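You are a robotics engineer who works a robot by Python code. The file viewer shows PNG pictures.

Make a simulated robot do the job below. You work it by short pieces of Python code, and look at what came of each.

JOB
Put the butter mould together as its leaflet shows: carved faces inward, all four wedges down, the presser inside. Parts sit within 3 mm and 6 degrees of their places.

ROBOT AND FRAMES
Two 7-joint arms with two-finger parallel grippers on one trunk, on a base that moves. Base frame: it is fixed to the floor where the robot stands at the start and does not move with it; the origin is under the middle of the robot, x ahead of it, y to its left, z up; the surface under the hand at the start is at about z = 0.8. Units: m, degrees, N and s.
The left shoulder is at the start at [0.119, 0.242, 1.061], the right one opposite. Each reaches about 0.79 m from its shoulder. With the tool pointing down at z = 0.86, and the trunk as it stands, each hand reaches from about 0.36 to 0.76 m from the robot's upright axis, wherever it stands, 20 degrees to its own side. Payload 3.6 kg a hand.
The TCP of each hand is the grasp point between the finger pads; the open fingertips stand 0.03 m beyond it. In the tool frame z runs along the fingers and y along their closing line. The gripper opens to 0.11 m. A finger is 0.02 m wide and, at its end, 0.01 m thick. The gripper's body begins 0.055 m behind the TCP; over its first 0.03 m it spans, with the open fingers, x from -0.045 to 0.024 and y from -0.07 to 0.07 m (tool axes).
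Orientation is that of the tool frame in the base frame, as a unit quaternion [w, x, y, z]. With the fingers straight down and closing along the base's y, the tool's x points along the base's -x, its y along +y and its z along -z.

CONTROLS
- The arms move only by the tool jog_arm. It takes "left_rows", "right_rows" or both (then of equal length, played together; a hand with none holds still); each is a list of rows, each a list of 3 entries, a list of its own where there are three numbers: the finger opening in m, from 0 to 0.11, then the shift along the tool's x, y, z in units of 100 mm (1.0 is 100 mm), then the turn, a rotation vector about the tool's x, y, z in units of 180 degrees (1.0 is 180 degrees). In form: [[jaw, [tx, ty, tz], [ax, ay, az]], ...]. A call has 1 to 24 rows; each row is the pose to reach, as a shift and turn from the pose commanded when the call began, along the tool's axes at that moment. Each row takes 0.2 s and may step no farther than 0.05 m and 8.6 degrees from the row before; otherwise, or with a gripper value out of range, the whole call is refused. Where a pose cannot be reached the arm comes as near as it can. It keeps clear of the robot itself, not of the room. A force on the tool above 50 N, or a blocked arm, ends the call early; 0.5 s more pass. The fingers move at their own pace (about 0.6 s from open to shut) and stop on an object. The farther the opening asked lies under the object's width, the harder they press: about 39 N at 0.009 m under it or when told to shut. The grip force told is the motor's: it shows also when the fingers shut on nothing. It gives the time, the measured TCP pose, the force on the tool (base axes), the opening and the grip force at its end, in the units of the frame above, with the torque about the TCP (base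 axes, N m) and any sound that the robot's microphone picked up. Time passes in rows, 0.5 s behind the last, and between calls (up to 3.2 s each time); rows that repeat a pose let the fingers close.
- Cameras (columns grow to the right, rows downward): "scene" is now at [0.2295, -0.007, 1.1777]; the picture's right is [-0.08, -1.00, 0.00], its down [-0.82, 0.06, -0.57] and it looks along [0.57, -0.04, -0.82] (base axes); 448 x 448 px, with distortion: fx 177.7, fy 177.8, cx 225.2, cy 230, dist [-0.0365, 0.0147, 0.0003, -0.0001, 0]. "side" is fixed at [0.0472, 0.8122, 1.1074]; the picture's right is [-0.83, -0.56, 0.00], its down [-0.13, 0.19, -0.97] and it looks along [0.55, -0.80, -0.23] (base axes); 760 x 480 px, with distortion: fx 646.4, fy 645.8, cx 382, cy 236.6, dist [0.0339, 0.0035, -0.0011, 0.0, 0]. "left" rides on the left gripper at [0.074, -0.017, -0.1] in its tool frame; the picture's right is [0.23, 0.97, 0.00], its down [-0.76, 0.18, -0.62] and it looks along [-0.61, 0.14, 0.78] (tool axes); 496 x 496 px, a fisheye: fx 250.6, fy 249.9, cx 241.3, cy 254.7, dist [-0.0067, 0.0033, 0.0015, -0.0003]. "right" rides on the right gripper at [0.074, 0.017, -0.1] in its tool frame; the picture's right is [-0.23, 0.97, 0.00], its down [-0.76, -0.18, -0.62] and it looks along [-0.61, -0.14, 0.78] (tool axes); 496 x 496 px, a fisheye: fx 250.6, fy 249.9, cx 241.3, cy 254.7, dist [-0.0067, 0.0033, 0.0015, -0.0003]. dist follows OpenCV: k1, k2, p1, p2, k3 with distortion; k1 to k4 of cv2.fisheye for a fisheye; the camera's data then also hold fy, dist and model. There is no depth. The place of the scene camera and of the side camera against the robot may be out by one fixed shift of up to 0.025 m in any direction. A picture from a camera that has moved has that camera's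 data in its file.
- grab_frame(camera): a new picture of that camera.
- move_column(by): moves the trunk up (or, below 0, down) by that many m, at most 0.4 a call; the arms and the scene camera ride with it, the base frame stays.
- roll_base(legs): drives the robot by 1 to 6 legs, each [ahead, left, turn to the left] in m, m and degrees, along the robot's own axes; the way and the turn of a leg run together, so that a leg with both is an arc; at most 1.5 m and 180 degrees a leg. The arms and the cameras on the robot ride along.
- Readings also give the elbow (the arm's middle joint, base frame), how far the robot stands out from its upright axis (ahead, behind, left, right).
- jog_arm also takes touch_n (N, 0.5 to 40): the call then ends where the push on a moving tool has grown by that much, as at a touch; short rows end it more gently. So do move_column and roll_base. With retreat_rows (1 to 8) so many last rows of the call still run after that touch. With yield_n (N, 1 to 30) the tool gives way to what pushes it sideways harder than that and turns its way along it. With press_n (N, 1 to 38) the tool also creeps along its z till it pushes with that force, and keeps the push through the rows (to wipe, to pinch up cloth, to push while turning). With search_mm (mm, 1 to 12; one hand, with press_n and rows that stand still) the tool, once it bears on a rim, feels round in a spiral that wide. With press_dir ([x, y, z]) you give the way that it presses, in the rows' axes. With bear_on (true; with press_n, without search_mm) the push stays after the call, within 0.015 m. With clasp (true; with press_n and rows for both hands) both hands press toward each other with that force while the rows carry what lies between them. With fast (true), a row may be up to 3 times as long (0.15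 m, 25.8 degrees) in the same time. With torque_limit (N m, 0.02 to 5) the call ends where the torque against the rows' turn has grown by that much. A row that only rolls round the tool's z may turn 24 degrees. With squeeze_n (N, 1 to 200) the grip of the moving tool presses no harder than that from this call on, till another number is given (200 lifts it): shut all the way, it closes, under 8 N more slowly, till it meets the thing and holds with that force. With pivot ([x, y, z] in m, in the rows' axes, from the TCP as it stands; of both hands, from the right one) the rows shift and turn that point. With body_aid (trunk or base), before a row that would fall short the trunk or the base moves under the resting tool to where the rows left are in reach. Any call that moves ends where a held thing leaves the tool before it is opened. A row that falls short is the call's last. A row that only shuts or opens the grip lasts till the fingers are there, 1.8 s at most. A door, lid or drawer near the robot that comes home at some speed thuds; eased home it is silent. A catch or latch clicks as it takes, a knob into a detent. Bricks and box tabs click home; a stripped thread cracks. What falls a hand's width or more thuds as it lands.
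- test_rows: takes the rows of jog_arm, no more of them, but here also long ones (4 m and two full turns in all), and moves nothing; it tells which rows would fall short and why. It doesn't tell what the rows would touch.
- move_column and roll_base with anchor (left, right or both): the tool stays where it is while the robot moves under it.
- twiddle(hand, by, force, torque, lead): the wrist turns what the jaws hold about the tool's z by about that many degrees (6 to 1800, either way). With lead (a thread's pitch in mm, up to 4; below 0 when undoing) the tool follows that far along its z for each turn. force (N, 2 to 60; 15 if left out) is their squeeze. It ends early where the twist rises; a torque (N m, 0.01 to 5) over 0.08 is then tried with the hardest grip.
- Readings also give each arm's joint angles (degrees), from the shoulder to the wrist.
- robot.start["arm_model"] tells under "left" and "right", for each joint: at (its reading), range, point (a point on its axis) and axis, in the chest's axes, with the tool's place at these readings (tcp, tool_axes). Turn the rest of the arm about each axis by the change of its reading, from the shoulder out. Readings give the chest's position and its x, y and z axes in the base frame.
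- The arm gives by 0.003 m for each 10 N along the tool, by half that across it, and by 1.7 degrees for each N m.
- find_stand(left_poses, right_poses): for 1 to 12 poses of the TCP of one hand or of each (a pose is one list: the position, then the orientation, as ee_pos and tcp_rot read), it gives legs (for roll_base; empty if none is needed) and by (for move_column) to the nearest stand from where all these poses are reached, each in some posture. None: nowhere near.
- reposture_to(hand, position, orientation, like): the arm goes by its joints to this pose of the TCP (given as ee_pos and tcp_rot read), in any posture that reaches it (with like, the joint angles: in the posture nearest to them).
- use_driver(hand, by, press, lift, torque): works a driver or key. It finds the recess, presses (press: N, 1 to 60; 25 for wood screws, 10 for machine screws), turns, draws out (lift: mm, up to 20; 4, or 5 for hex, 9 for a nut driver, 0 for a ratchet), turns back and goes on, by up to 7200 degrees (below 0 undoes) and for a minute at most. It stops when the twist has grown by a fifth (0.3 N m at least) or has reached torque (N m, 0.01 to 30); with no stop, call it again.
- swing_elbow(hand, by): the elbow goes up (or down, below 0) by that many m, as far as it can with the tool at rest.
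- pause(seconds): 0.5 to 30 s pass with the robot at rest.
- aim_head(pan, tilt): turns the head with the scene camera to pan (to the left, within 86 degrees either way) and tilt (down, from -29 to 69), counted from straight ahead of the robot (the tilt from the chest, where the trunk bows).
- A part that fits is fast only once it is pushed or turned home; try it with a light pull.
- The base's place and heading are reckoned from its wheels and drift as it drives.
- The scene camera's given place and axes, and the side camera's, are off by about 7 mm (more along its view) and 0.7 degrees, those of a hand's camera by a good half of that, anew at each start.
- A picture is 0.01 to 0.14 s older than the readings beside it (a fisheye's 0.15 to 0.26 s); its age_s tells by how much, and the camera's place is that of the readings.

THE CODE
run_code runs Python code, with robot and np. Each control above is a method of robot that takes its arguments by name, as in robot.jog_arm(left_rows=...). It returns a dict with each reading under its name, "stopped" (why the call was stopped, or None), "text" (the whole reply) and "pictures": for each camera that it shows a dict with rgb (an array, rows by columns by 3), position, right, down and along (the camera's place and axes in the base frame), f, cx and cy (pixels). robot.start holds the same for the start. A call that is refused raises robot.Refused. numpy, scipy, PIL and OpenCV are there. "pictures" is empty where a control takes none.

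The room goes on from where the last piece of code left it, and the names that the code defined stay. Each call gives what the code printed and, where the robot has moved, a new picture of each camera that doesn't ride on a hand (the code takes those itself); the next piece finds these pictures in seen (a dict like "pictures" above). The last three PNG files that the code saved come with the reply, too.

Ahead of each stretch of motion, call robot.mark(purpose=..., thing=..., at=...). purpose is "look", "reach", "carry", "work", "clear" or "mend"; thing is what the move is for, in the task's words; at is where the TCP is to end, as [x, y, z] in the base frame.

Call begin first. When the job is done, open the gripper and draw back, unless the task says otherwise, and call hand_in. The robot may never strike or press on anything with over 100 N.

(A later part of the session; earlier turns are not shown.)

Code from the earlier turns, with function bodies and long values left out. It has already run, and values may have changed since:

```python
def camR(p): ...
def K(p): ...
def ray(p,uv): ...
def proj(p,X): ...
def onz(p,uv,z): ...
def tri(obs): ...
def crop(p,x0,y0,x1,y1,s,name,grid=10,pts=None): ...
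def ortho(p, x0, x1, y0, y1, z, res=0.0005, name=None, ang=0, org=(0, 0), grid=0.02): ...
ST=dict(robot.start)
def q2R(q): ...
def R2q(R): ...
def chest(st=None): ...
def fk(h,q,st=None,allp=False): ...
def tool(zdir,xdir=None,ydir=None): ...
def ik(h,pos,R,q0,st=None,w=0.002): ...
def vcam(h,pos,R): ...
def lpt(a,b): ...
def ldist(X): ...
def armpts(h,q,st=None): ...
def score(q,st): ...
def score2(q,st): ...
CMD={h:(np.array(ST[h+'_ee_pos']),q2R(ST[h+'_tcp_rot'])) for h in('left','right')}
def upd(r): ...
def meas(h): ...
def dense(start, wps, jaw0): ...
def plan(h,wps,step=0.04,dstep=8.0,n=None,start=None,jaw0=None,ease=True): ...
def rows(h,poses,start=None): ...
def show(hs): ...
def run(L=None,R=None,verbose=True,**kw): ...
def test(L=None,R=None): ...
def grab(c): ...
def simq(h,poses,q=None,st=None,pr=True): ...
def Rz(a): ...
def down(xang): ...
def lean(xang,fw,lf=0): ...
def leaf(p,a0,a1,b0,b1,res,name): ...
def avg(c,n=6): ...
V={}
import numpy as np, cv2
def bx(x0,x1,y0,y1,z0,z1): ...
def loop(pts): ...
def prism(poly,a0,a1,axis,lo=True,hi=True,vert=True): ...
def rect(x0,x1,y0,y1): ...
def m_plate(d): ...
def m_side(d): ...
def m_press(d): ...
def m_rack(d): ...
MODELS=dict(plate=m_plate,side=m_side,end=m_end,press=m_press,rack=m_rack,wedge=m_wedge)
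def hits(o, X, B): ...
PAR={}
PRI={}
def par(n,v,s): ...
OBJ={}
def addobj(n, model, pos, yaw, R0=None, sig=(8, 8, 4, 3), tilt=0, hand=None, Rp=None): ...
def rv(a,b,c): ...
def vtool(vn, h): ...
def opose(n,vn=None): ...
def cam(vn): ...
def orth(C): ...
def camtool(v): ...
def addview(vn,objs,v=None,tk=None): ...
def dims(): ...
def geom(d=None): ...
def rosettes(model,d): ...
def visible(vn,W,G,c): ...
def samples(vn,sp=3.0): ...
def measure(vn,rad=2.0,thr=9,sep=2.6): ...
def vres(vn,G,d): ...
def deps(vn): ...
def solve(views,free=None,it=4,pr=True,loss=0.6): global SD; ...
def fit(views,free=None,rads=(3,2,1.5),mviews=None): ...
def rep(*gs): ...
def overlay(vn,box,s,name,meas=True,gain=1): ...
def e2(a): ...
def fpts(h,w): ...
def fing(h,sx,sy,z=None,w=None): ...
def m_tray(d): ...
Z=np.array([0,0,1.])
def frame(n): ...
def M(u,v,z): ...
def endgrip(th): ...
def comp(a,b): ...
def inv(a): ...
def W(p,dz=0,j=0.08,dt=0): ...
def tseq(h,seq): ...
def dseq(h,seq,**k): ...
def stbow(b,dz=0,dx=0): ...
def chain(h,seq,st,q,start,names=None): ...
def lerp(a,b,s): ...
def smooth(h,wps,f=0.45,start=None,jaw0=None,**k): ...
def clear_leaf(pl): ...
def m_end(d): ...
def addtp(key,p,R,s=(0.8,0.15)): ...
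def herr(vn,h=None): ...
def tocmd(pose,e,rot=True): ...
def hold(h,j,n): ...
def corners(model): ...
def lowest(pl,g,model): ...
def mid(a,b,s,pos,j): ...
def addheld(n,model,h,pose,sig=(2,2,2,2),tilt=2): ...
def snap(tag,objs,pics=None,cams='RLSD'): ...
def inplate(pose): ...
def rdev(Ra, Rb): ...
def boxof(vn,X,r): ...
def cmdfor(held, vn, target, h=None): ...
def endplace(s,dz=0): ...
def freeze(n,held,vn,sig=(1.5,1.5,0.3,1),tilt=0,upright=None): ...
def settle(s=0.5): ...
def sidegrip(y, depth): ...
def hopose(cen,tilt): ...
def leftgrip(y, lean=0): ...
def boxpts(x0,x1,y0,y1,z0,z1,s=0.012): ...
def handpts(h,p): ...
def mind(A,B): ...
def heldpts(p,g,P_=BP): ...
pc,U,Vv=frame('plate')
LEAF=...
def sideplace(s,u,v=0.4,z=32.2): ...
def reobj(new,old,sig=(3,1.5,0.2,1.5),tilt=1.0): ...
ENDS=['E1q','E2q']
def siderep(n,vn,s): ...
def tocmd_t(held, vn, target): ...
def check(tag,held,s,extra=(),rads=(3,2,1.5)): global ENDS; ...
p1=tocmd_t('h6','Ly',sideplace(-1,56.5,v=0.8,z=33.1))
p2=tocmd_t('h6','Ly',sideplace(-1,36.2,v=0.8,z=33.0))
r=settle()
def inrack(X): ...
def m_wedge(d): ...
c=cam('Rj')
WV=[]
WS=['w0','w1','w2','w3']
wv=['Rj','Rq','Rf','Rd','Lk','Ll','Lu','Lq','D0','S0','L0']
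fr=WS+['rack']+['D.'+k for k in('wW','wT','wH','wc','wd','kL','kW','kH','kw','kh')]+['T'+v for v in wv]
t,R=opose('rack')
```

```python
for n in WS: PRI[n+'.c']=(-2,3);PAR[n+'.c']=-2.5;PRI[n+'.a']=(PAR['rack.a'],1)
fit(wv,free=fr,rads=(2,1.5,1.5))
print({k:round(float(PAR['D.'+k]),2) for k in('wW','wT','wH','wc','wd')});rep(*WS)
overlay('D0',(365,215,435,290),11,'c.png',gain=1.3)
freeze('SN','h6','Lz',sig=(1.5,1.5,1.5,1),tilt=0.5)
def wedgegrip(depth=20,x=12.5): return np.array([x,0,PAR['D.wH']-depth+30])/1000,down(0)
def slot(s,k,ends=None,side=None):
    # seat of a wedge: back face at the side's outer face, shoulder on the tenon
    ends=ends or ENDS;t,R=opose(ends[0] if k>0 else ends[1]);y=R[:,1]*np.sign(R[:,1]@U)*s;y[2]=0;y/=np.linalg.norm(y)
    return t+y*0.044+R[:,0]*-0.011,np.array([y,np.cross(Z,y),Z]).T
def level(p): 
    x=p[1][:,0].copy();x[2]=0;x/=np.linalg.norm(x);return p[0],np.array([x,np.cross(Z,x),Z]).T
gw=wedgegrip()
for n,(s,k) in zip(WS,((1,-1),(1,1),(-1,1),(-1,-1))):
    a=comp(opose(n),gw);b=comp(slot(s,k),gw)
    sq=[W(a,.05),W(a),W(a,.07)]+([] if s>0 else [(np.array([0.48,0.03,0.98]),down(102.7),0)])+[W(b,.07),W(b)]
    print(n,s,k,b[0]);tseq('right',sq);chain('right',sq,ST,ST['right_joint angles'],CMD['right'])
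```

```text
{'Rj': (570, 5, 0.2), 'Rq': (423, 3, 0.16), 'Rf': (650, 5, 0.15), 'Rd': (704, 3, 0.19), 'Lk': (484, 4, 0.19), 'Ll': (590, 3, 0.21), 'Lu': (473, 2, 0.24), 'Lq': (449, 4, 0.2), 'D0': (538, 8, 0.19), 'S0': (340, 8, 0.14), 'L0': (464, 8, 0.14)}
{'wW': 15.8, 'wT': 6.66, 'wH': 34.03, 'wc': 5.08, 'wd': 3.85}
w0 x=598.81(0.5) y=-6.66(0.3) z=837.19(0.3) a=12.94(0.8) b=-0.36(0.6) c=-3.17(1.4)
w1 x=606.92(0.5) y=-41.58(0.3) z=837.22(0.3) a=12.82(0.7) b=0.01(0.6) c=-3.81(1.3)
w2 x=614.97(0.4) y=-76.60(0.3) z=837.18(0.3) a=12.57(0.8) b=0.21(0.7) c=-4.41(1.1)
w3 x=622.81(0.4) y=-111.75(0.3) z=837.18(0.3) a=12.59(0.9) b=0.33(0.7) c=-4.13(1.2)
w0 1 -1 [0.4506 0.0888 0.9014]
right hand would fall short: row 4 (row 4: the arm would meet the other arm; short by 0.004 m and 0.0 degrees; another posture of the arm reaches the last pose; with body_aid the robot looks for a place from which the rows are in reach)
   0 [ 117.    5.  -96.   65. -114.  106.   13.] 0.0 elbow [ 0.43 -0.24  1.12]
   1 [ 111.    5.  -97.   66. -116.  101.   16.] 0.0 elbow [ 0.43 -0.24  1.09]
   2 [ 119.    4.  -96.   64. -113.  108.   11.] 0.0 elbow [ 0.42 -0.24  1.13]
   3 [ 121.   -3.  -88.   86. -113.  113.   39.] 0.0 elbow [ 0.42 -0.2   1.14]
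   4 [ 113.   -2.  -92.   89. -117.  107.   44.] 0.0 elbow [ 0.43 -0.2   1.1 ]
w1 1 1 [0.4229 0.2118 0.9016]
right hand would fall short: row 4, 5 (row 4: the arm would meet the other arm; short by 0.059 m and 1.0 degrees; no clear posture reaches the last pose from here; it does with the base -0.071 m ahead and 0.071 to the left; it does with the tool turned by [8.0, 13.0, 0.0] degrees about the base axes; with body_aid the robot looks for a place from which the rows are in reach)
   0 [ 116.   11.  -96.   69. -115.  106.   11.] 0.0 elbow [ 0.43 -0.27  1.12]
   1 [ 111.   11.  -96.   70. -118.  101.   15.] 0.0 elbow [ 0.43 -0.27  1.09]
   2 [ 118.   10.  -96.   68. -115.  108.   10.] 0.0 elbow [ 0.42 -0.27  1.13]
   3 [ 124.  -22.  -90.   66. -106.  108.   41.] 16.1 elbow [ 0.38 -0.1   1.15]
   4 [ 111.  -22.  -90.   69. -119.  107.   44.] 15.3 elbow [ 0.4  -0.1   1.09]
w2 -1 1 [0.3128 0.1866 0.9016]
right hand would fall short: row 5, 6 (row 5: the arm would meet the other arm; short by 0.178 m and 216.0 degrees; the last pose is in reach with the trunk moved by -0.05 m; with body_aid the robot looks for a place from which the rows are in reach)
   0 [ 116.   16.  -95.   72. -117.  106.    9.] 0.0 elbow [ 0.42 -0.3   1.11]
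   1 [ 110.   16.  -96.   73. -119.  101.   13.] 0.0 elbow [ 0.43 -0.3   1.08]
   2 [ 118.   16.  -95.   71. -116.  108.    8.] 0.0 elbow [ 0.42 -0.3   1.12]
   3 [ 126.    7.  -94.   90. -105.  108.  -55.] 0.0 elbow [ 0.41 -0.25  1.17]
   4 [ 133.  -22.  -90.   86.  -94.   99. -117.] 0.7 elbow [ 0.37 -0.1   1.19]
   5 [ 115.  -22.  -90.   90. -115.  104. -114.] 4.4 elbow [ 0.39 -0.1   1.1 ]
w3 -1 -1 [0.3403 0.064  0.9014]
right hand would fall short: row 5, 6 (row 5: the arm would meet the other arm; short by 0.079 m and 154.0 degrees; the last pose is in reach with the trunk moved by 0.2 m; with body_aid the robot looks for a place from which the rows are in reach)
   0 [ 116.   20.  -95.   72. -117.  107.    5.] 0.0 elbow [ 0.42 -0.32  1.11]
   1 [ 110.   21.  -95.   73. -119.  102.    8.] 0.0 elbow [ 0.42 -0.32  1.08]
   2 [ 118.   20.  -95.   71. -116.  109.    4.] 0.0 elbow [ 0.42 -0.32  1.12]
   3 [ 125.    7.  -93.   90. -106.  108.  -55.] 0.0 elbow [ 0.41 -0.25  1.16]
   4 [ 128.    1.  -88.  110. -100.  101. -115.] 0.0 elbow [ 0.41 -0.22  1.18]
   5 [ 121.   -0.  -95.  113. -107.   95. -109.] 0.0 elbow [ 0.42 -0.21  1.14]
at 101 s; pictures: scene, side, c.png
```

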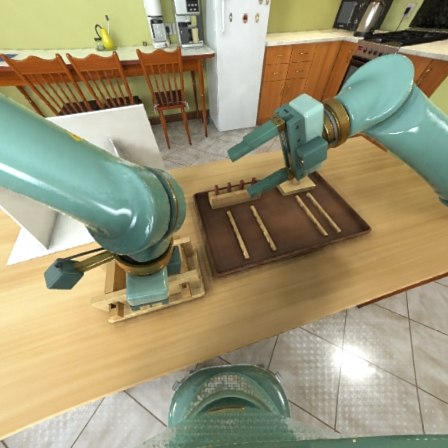

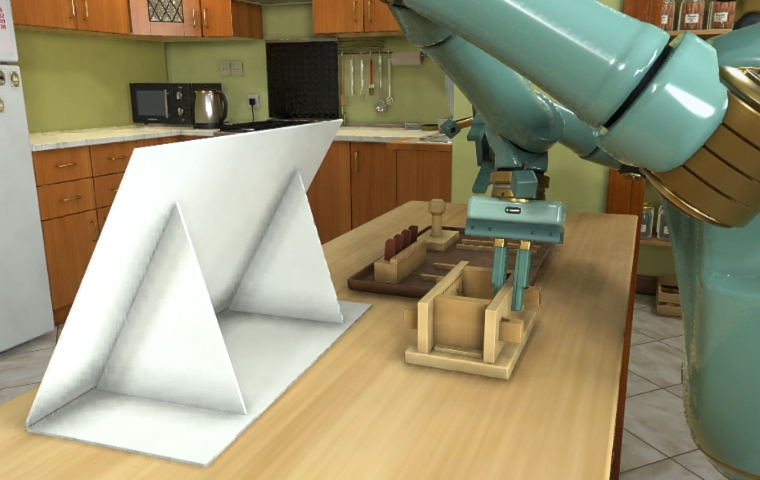

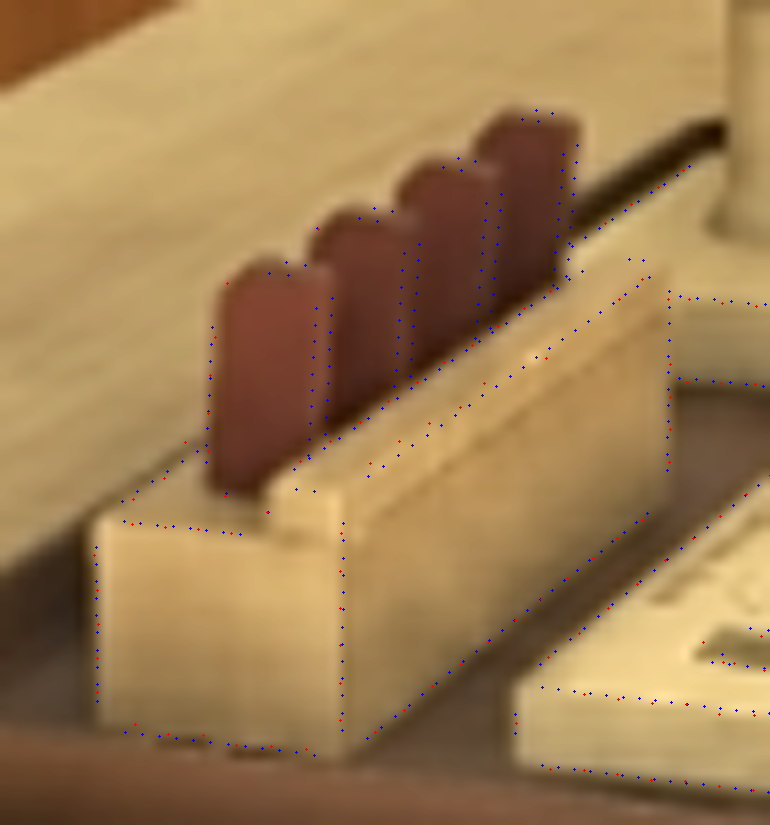

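```python
def wedgegrip(depth=20,x=12.5,tilt=0):
    s,c=np.sin(np.radians(tilt)),np.cos(np.radians(tilt));R=tool([s,0,-c],xdir=[c,0,s])
    return np.array([x,0,PAR['D.wH']-depth])/1000-0.03*R[:,2],R
Lpark=(M(15,235,170),tool(-Vv*0.4-Z,xdir=Vv))
def tboth(L,R):
    n=max(len(L),len(R));L=L+[L[-1]]*(n-len(L));R=R+[R[-1]]*(n-len(R))
    print(robot.test_rows(left_rows=rows('left',L),right_rows=rows('right',R))['text'])
for tl in(0,-8,12):
  gw=wedgegrip(tilt=tl)
  for n,(s,k) in zip(WS,((1,-1),(1,1),(-1,1),(-1,-1))):
    a=comp(opose(n),gw);b=comp(slot(s,k),gw)
    sq=[W(CMD['right']),W(a,.05),W(a),W(a,.06)]+([] if s>0 else [(np.array([0.48,0.03,0.98]),down(102.7),0)])+[W(b,.05),W(b)]
    print('R',tl,n,s,k,end=' ');tboth([W(Lpark)],sq)
Rpark=(np.array([0.50,-0.25,1.03]),CMD['right'][1])
for tl in(15,25):
  gw=wedgegrip(tilt=tl)
  for n,(s,k) in zip(WS[:2],((1,1),(-1,1))):
    a=comp(opose(n),gw);b=comp(slot(s,k),gw)
    sq=[W(CMD['left'],.05),W(a,.05),W(a),W(a,.06)]+([] if s>0 else [(np.array([0.45,0.1,0.98]),down(102.7),0)])+[W(b,.05),W(b)]
    print('L',tl,n,s,k,end=' ');tboth(sq,[W(Rpark)])
```

```text
R 0 w0 1 -1 left hand would fall short: row 1, 2 (row 1: joint 4 at its end (1 is at the shoulder); short by 0.193 m and 27.0 degrees; another posture of the arm reaches the last pose; with body_aid the robot looks for a place from which the rows are in reach)
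R 0 w1 1 1 left hand would fall short: row 1, 2 (row 1: joint 4 at its end (1 is at the shoulder); short by 0.193 m and 27.0 degrees; another posture of the arm reaches the last pose; with body_aid the robot looks for a place from which the rows are in reach)
right hand would fall short: row 5, 6 (row 5: joint 2 at its end (1 is at the shoulder); short by 0.02 m and 0.0 degrees; no clear posture reaches the last pose from here; it does with the base -0.071 m ahead and 0.071 to the left; it does with the tool turned by [8.0, 13.0, 0.0] degrees about the base axes; with body_aid the robot looks for a place from which the rows are in reach)
R 0 w2 -1 1 left hand would fall short: row 1, 2 (row 1: joint 4 at its end (1 is at the shoulder); short by 0.193 m and 27.0 degrees; another posture of the arm reaches the last pose; with body_aid the robot looks for a place from which the rows are in reach)
right hand would fall short: row 6, 7 (row 6: joint 5, 7 at its end (1 is at the shoulder); short by 0.054 m and 65.0 degrees; the last pose is in reach with the trunk moved by -0.05 m; with body_aid the robot looks for a place from which the rows are in reach)
R 0 w3 -1 -1 left hand would fall short: row 1, 2 (row 1: joint 4 at its end (1 is at the shoulder); short by 0.193 m and 27.0 degrees; another posture of the arm reaches the last pose; with body_aid the robot looks for a place from which the rows are in reach)
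right hand would fall short: row 6, 7 (row 6: joint 5, 7 at its end (1 is at the shoulder); short by 0.032 m and 57.0 degrees; the last pose is in reach with the trunk moved by 0.2 m; with body_aid the robot looks for a place from which the rows are in reach)
R -8 w0 1 -1 left hand would fall short: row 1, 2 (row 1: joint 4 at its end (1 is at the shoulder); short by 0.193 m and 27.0 degrees; another posture of the arm reaches the last pose; with body_aid the robot looks for a place from which the rows are in reach)
R -8 w1 1 1 left hand would fall short: row 1, 2 (row 1: joint 4 at its end (1 is at the shoulder); short by 0.193 m and 27.0 degrees; another posture of the arm reaches the last pose; with body_aid the robot looks for a place from which the rows are in reach)
right hand would fall short: row 5, 6 (row 5: joint 2 at its end (1 is at the shoulder); short by 0.04 m and 1.0 degrees; no clear posture reaches the last pose from here; it does with the base 0.0 m ahead and 0.1 to the left; it does with the tool turned by [14.0, 3.0, -2.0] degrees about the base axes; with body_aid the robot looks for a place from which the rows are in reach)
R -8 w2 -1 1 left hand would fall short: row 1, 2 (row 1: joint 4 at its end (1 is at the shoulder); short by 0.193 m and 27.0 degrees; another posture of the arm reaches the last pose; with body_aid the robot looks for a place from which the rows are in reach)
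R -8 w3 -1 -1 left hand would fall short: row 1, 2 (row 1: joint 4 at its end (1 is at the shoulder); short by 0.193 m and 27.0 degrees; another posture of the arm reaches the last pose; with body_aid the robot looks for a place from which the rows are in reach)
right hand would fall short: row 7 (row 7: the arm would meet the robot's body; short by 0.025 m and 0.0 degrees; the last pose is in reach with the trunk moved by -0.1 m; with body_aid the robot looks for a place from which the rows are in reach)
R 12 w0 1 -1 left hand would fall short: row 1, 2 (row 1: joint 4 at its end (1 is at the shoulder); short by 0.193 m and 27.0 degrees; another posture of the arm reaches the last pose; with body_aid the robot looks for a place from which the rows are in reach)
R 12 w1 1 1 left hand would fall short: row 1, 2 (row 1: joint 4 at its end (1 is at the shoulder); short by 0.193 m and 27.0 degrees; another posture of the arm reaches the last pose; with body_aid the robot looks for a place from which the rows are in reach)
right hand would fall short: row 6 (row 6: joint 2 at its end (1 is at the shoulder); short by 0.037 m and 1.0 degrees; no clear posture reaches the last pose from here; it does with the base -0.071 m ahead and 0.071 to the left; it does with the tool turned by [16.0, 25.0, 4.0] degrees about the base axes; with body_aid the robot looks for a place from which the rows are in reach)
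R 12 w2 -1 1 left hand would fall short: row 1, 2 (row 1: joint 4 at its end (1 is at the shoulder); short by 0.193 m and 27.0 degrees; another posture of the arm reaches the last pose; with body_aid the robot looks for a place from which the rows are in reach)
R 12 w3 -1 -1 left hand would fall short: row 1, 2 (row 1: joint 4 at its end (1 is at the shoulder); short by 0.193 m and 27.0 degrees; another posture of the arm reaches the last pose; with body_aid the robot looks for a place from which the rows are in reach)
L 15 w0 1 1 every row is in reach
L 15 w1 -1 1 every row is in reach
L 25 w0 1 1 left hand would fall short: row 5, 6 (row 5: joint 4 at its end (1 is at the shoulder); short by 0.017 m and 0.0 degrees; the last pose is in reach with the trunk moved by 0.05 m; with body_aid the robot looks for a place from which the rows are in reach)
L 25 w1 -1 1 every row is in reach
at 101 s; pictures: scene, side
```

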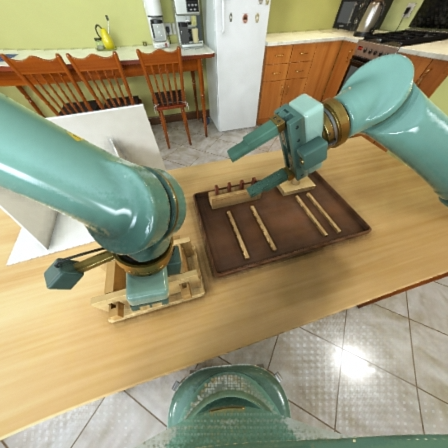

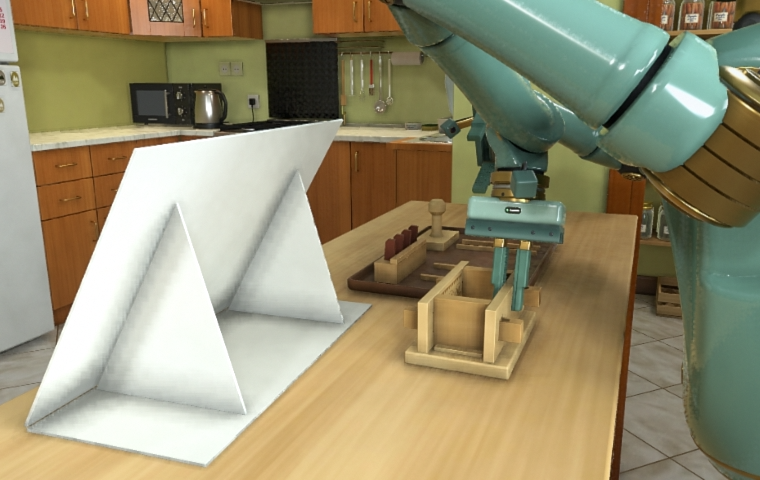

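```python
gw=wedgegrip(depth=18,x=14.5,tilt=15)
l0=CMD['left'];l1=(l0[0]-Z*0.0007,l0[1])
out=[W(l1,0,0.0),W(l1,0,0.026),W(l1,0,0.026)]+plan('left',[W(l1,0.05,0.026)],step=0.024,jaw0=0.026,ease=False,start=l1)
a=comp(opose('w0'),gw);r0=CMD['right']
plL=smooth('left',[mid(l0,a,0.3,[0.40,0.08,0.965],.024),mid(l0,a,0.9,[0.56,0.0,0.96],.022),W(a,0.06,.022),W(a,0.028,.022)],step=0.032,dstep=8,start=out[-1][:2],jaw0=0.026)
Rpark=(np.array([0.445,-0.215,0.985]),r0[1])
plR=plan('right',[W(Rpark,0,0.08)],step=0.025)
full=out+plL;fr_=plR+[plR[-1]]*(len(full)-len(plR))
print([mind(handpts('left',l),handpts('right',r_)) for l,r_ in zip(full,fr_)]);print([mind(LEAF,handpts('left',p)) for p in plL]);clear_leaf(full)
test(L=full,R=fr_);print(fk('right',simq('right',plR)[-1],allp=True)[2][3])
```

```text
[0.097, 0.114, 0.134, 0.159, 0.186, 0.212, 0.212, 0.193, 0.174, 0.156, 0.141, 0.127, 0.117, 0.109, 0.104, 0.103, 0.106, 0.116, 0.124, 0.125]
[0.162, 0.153, 0.143, 0.132, 0.124, 0.108, 0.085, 0.064, 0.051, 0.039, 0.053, 0.058, 0.059, 0.063]
left n 20 end q [ 114.    6.  -96.   79.  113. -103.  -62.] min [ 114.    6. -123.   79.  113. -107.  -62.] max [148.  19. -95. 134. 146. -79.  44.] err [0. 0.]
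leaflet clearance [0.153, 0.153, 0.153, 0.164, 0.164, 0.159, 0.153, 0.144, 0.135, 0.127, 0.121, 0.108, 0.088, 0.07, 0.061, 0.06, 0.069, 0.053, 0.053, 0.048]
every row is in reach
right n 7 end q [ 70.  69. -46. 110. -66.  90.  -4.] min [ 70.  47. -52. 108. -76.  80.  -4.] max [ 80.  69. -46. 111. -66.  90.  18.] err [0. 0.]
[ 0.2383 -0.5246  1.0011]
at 101 s; pictures: scene, side
```

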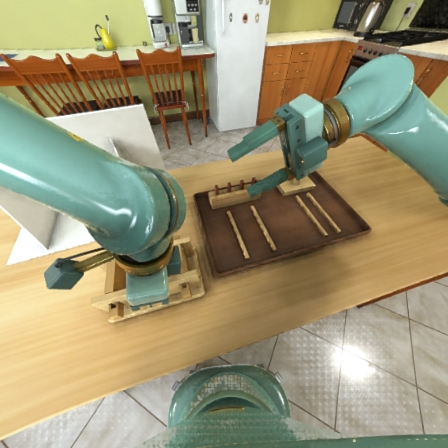

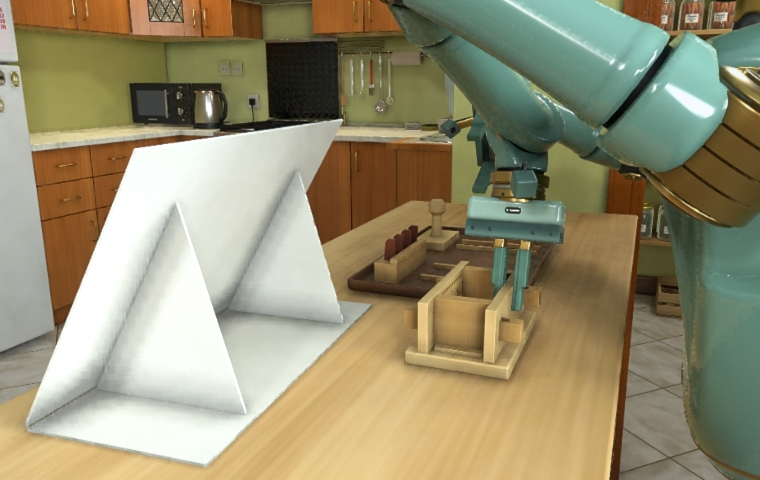

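```python
robot.mark(purpose='clear',thing='second side board',at=out[-1][0].tolist())
run(L=out,R=fr_[:len(out)],verbose=False)
robot.mark(purpose='reach',thing='first wedge',at=a[0].tolist())
run(L=plL,R=fr_[len(out):]);settle();print(ST['left_elbow'])
def remould(tag,sig=1.0):
    global MO,ENDS
    new={}
    for k,old in MO.items():
        n=k+'_'+tag;t,R=opose(old)
        if k=='P': addobj(n,'plate',t*1000,PAR[old+'.a'],sig=(sig,sig,0.01,0.5))
        else: addobj(n,OBJ[old]['model'],t*1000,0,R0=R,sig=(sig,sig,0.3,0.5),tilt=0.5)
        new[k]=n
    MO=new;ENDS=[MO['E1'],MO['E2']];return list(new.values())
def mouldrep():
    t,R=opose(MO['P']);print('plate',inplate((t,R))[0].round(2),round(PAR[MO['P']+'.a'],2))
    for k,ref in(('E1',endplace(1)[1]),('E2',endplace(1)[1]),('SF',sideplace(1,0)[1]),('SN',sideplace(-1,0)[1])):
        p=opose(MO[k]);print(' ',k,(R.T@(p[0]-t)*1000).round(2),rdev(p[1],ref).round(2))
PAR['SN.z']-=1
MO=dict(P='Pz',E1='E1z',E2='E2z',SF='SFz',SN='SN');mo=remould('A')
vs=snap('A',mo+['rack','pr']+WS)
fit(vs,free=['TRA','TLA','SA']+mo,rads=(3,2,1.5));mouldrep();rep('TLA');print(herr('LA')[0]*1000)
overlay('LA',(60,60,460,330),3.2,'a.png',gain=1.2);overlay('SA',(95,220,215,335),9,'b.png');overlay('RA',(250,120,390,260),7,'c.png')
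```

```text
t 105.7 ["left joints allow a turn about the tool's z of: [120.0, -260.0]", "right joints allow a turn about the tool's z of: [180.0, -170.0]"] chest [0.1001, 0.0002, 1.0672]
left pos [ 0.6048 -0.0067  0.9109] err mm [ 1.9 -1.3  0.4] rot err [0.  0.4 0.4] F [-0.1, 0.1, 0.7] T [0.02, 0.02, 0.04] w 0.0225 g 0.0 q [112.5, 6.0, -93.6, 78.0, 112.3, -105.0, -61.1]
right pos [ 0.4437 -0.2149  0.9864] err mm [-1.3  0.1  1.4] rot err [-0.   0.3  0.1] F [0.3, -0.8, -0.5] T [0.0, 0.0, 0.02] w 0.08 g 0.0 q [69.9, 68.6, -45.4, 110.6, -65.8, 90.3, -3.3]
[0.4282, 0.2488, 1.0953]
{'RA': (165, 0, 0.14), 'LA': (301, 0, 0.19), 'SA': (317, 3, 0.2), 'DA': (506, 0, 0.22)}
plate [ 1.78  0.42 -0.  ] 12.66
  E1 [ 1.06 63.49 32.33] [-0.41  0.07  0.15]
  E2 [  0.74 -62.55  32.23] [-0.36 -0.04  0.08]
  SF [38.09  0.21 32.18] [-0.03 -0.1   0.09]
  SN [-37.4    0.07  32.21] [ 0.14 -0.45  0.23]
TLA x=0.70(0.2) y=-0.81(0.2) z=0.23(0.2) a=0.04(0.1) b=0.12(0.1) c=0.08(0.0)
[ 3.2763 -0.9307  1.4774]
at 106 s; pictures: scene, side, a.png, b.png, c.png
```

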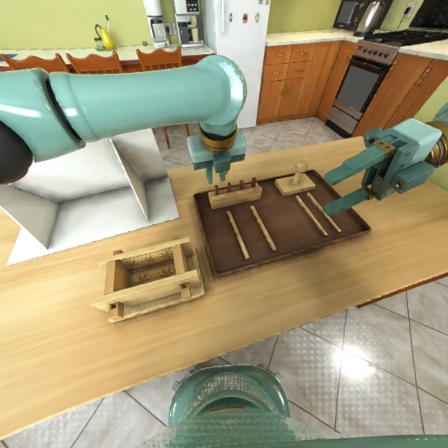

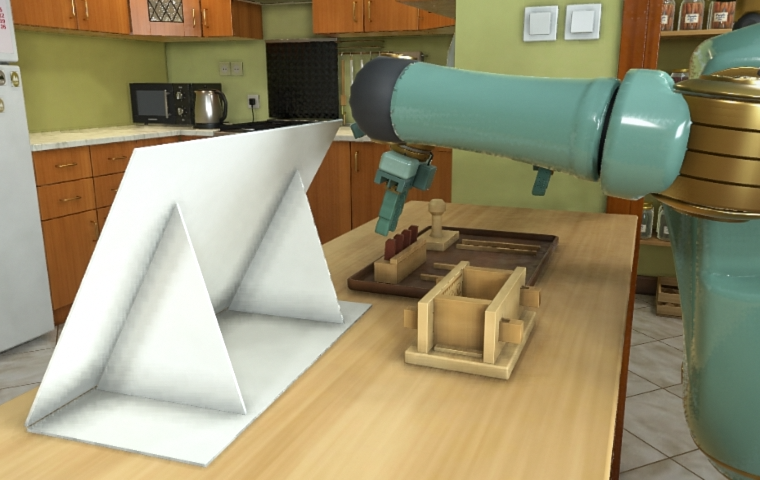

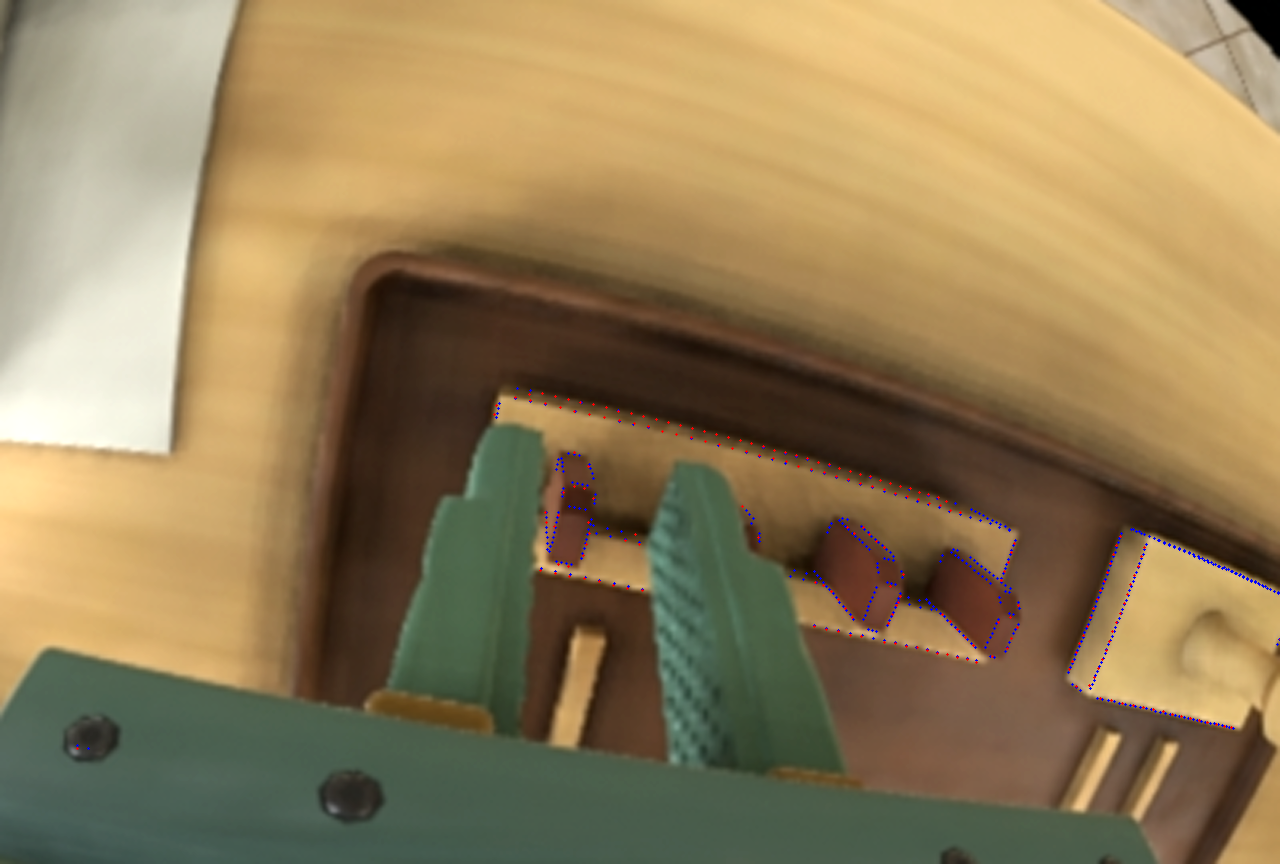

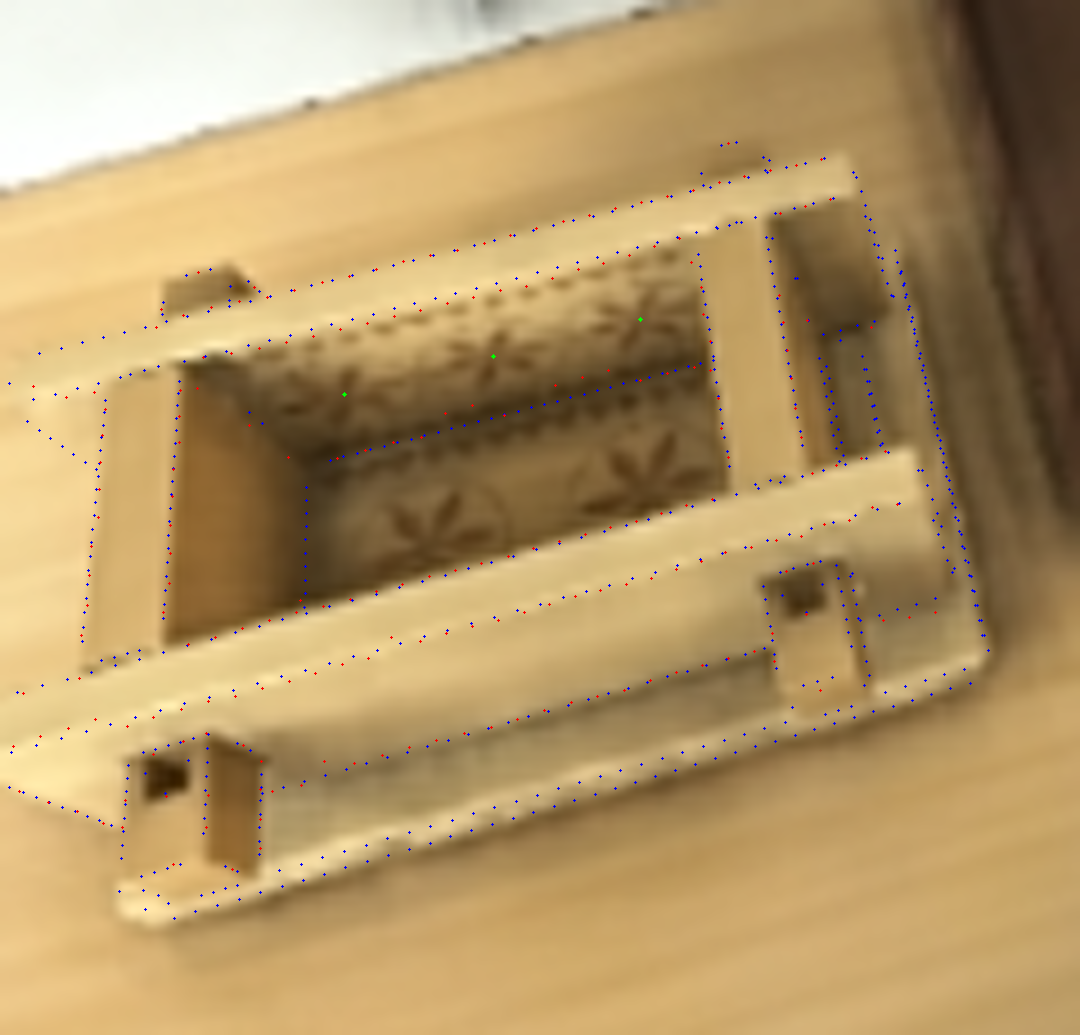

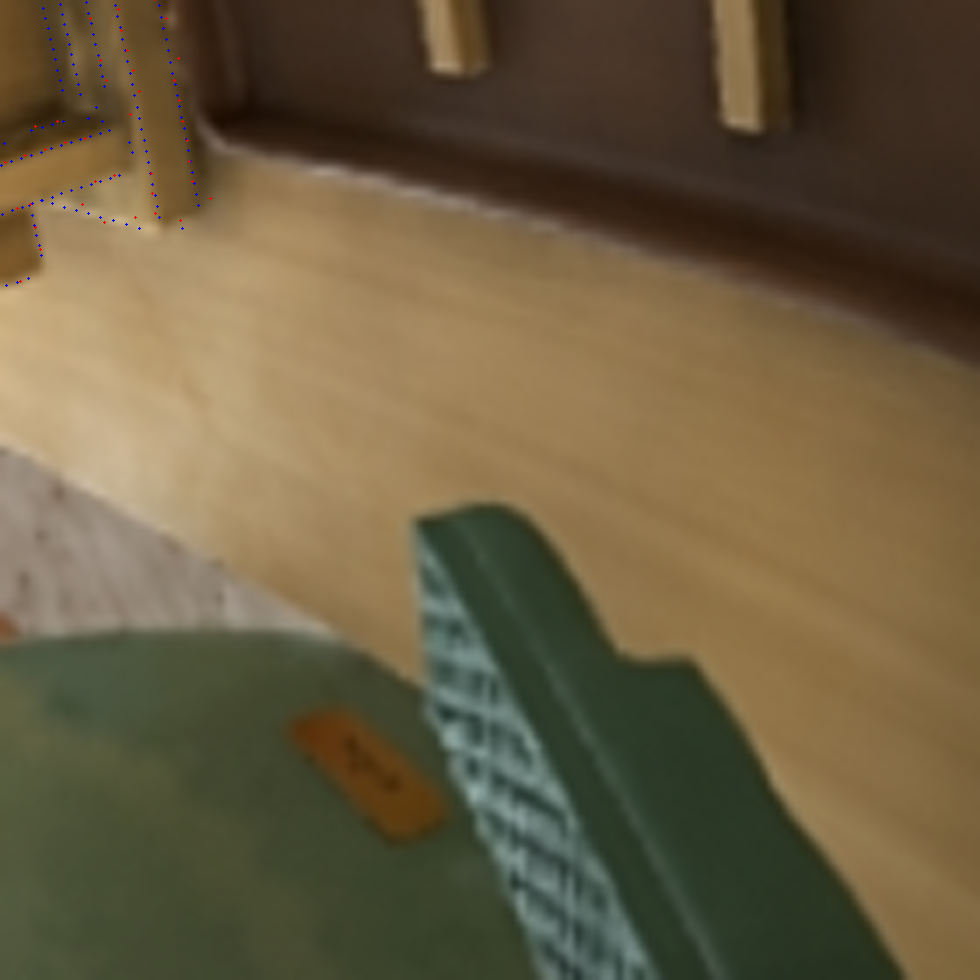

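```python
def pickwedge(h,n,vn,gw):
    a=tocmd(comp(opose(n),gw),herr(vn))
    pl=smooth(h,[W(a,0.016,0.02),W(a,0,0.02)],step=0.012)+[(a[0],a[1],j) for j in(0.01,0.0,0.0)]
    r=run(**{h[0].upper():pl});return a
a=pickwedge('left','w0','LA',gw)
if 0.004<ST['left_width']<0.009:
    robot.mark(purpose='carry',thing='first wedge',at=comp(slot(1,1),gw)[0].tolist())
    run(L=[W(a,dz,0) for dz in(0.004,0.012,0.022,0.034,0.045)],touch_n=8);settle()
    addheld('k0','wedge','left',inv(gw),sig=(2,0.3,2,0.5),tilt=(0.5,3))
    vs=snap('B',['rack','pr','w1','w2','w3','k0']+mo)
    for vn in vs: V[vn]['skip']=['k0']
    fit(vs,free=['TRB','TLB','SB'],rads=(3,2,1.5))
    overlay('LB',(180,140,300,240),9,'a.png',gain=1.2,meas=False);overlay('DB',(355,190,435,275),12,'b.png',meas=False);crop(V['DB'],355,190,435,275,12,'c.png')
```

```text
t 108.2 ["left joints allow a turn about the tool's z of: [110.0, -260.0]"] chest [0.1003, 0.0001, 1.0672]
left pos [ 0.6022 -0.0057  0.8817] err mm [ 2.6 -1.2  0.7] rot err [-0.1 -0.3  0.3] F [1.0, -1.1, 0.5] T [0.03, -0.06, -0.01] w 0.0058 g 38.9 q [109.4, 6.9, -94.8, 80.5, 107.4, -102.3, -60.4]
t 110.4 ["left joints allow a turn about the tool's z of: [120.0, -260.0]"] chest [0.1, 0.0001, 1.0673]
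left pos [ 0.6003 -0.0034  0.9263] err mm [0.7 1.1 0.3] rot err [-0.1 -0.3  0.3] F [-0.5, -0.3, 0.5] T [0.0, 0.01, -0.03] w 0.0058 g 39.0 q [114.2, 7.1, -92.9, 80.3, 113.6, -106.3, -60.0]
{'RB': (164, 0, 0.15), 'LB': (231, 0, 0.22), 'SB': (320, 3, 0.2), 'DB': (498, 0, 0.22)}
at 111 s; pictures: scene, side, a.png, b.png, c.png
```

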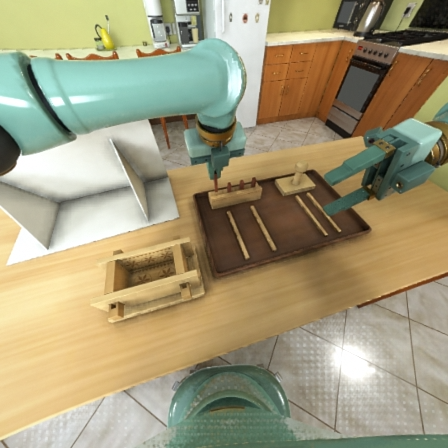

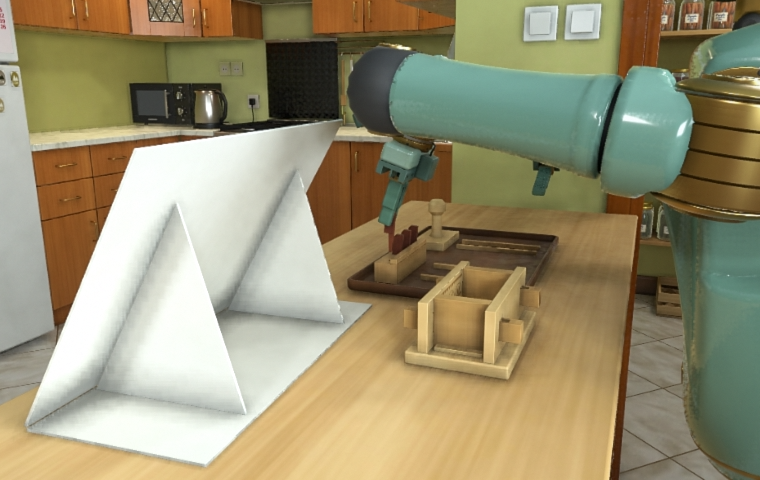

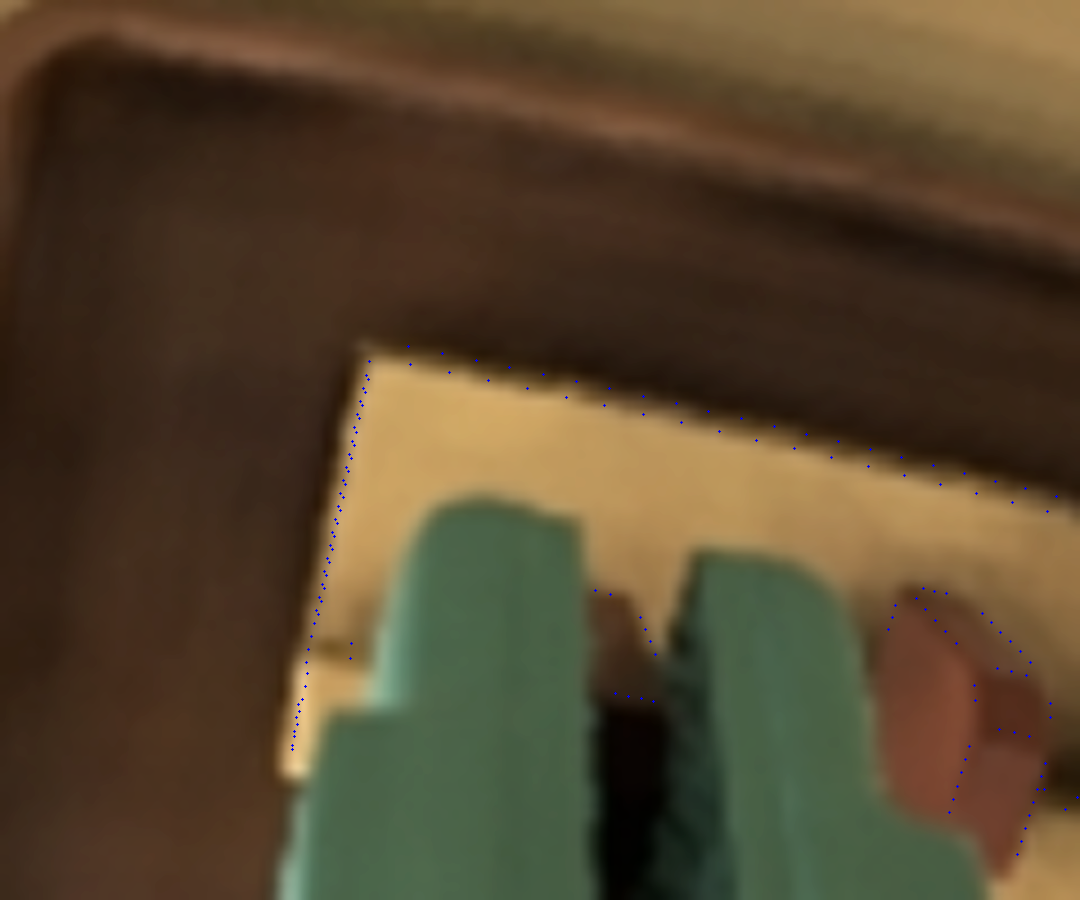

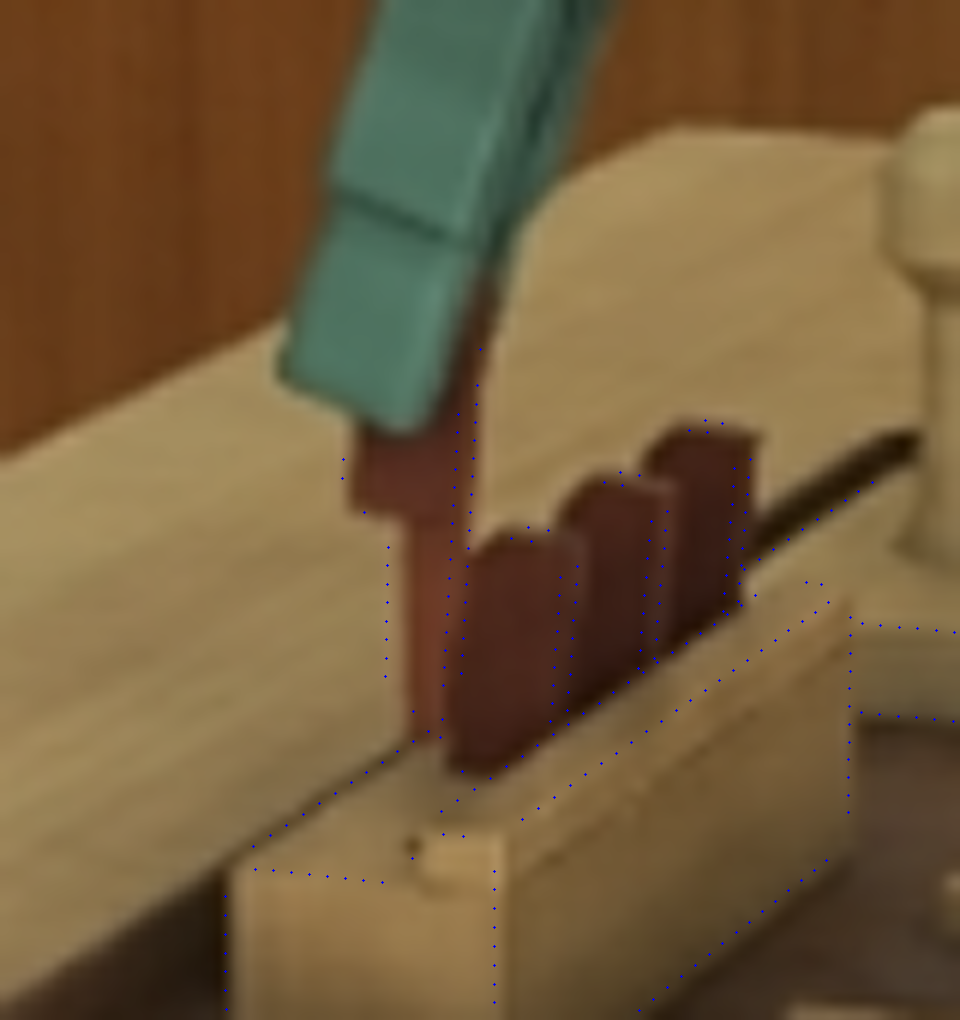

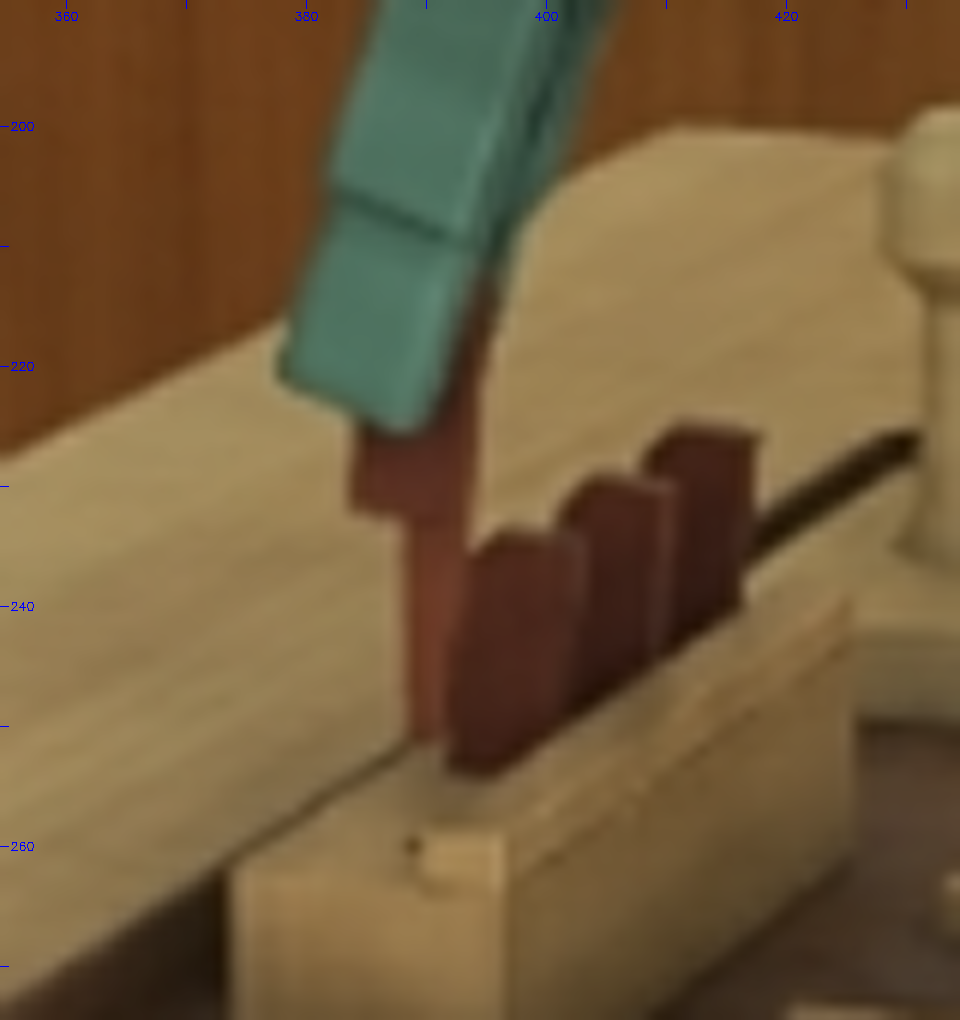

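```python
for k,v in dict(bL=30,bW=8,bT=5).items(): par('D.'+k,v,1.5)
for vn in vs: V[vn]['skip']=[]
fit(vs,free=['TRB','TLB','SB','k0','D.bL','D.bW','D.bT'],rads=(2.5,2,1.5));rep('k0');print(inv(gw)[0]*1000,[round(PAR['D.'+k],2) for k in('bL','bW','bT')])
overlay('DB',(355,190,435,275),12,'b.png')
def over(s,k,dz,du=0,dv=0):
    t,R=slot(s,k);return t+Z*dz/1000+R[:,0]*du/1000+Vv*dv/1000,R
gk=inv(opose('k0'));l0=CMD['left'];fin=comp(over(1,1,38,2.5),gk)
plL=smooth('left',[mid(l0,fin,0.2,[0.55,0.02,0.975],0),mid(l0,fin,0.9,[0.445,0.13,0.975],0),W(comp(over(1,1,62,8),gk),0,0),W(fin,0,0)],step=0.03)
WP=boxpts(0,.016,-.003,.003,-.03,.034,.006)
def mouldpts():
    out=[]
    for k,n in MO.items():
        t,R=opose(n)
        for b in geom()[OBJ[n]['model']][0]: out.append(t+boxpts(*(b.T.ravel()/1000),0.005)@R.T)
    return np.vstack(out)
MP_=mouldpts()
print([mind(LEAF,handpts('left',p)) for p in plL]);print([mind(MP_,heldpts(p,gk,WP)) for p in plL]);clear_leaf(plL);r=test(L=plL)
```

```text
{'RB': (164, 0, 0.15), 'LB': (238, 0, 0.22), 'SB': (322, 3, 0.2), 'DB': (504, 0, 0.21)}
k0 x=-18.54(0.6) y=0.02(0.3) z=42.07(1.1) a=0.02(0.5) b=-0.01(0.5) c=0.41(1.3)
[-18.1557   0.      41.7342] [np.float64(29.97), np.float64(7.68), np.float64(4.72)]
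[0.054, 0.056, 0.041, 0.032, 0.038, 0.047, 0.056, 0.062, 0.064, 0.061, 0.059, 0.063]
[0.145, 0.126, 0.103, 0.079, 0.057, 0.045, 0.035, 0.027, 0.022, 0.018, 0.007, 0.004]
left n 12 end q [ 125.   56.  -95.  139.  125. -110.  -49.] min [ 116.    9.  -95.   84.  116. -111.  -58.] max [ 129.   56.  -93.  139.  131. -107.  -44.] err [0. 0.]
leaflet clearance [0.051, 0.049, 0.056, 0.05, 0.049, 0.057, 0.066, 0.072, 0.074, 0.071, 0.068, 0.068]
every row is in reach
at 111 s; pictures: scene, side, b.png
```

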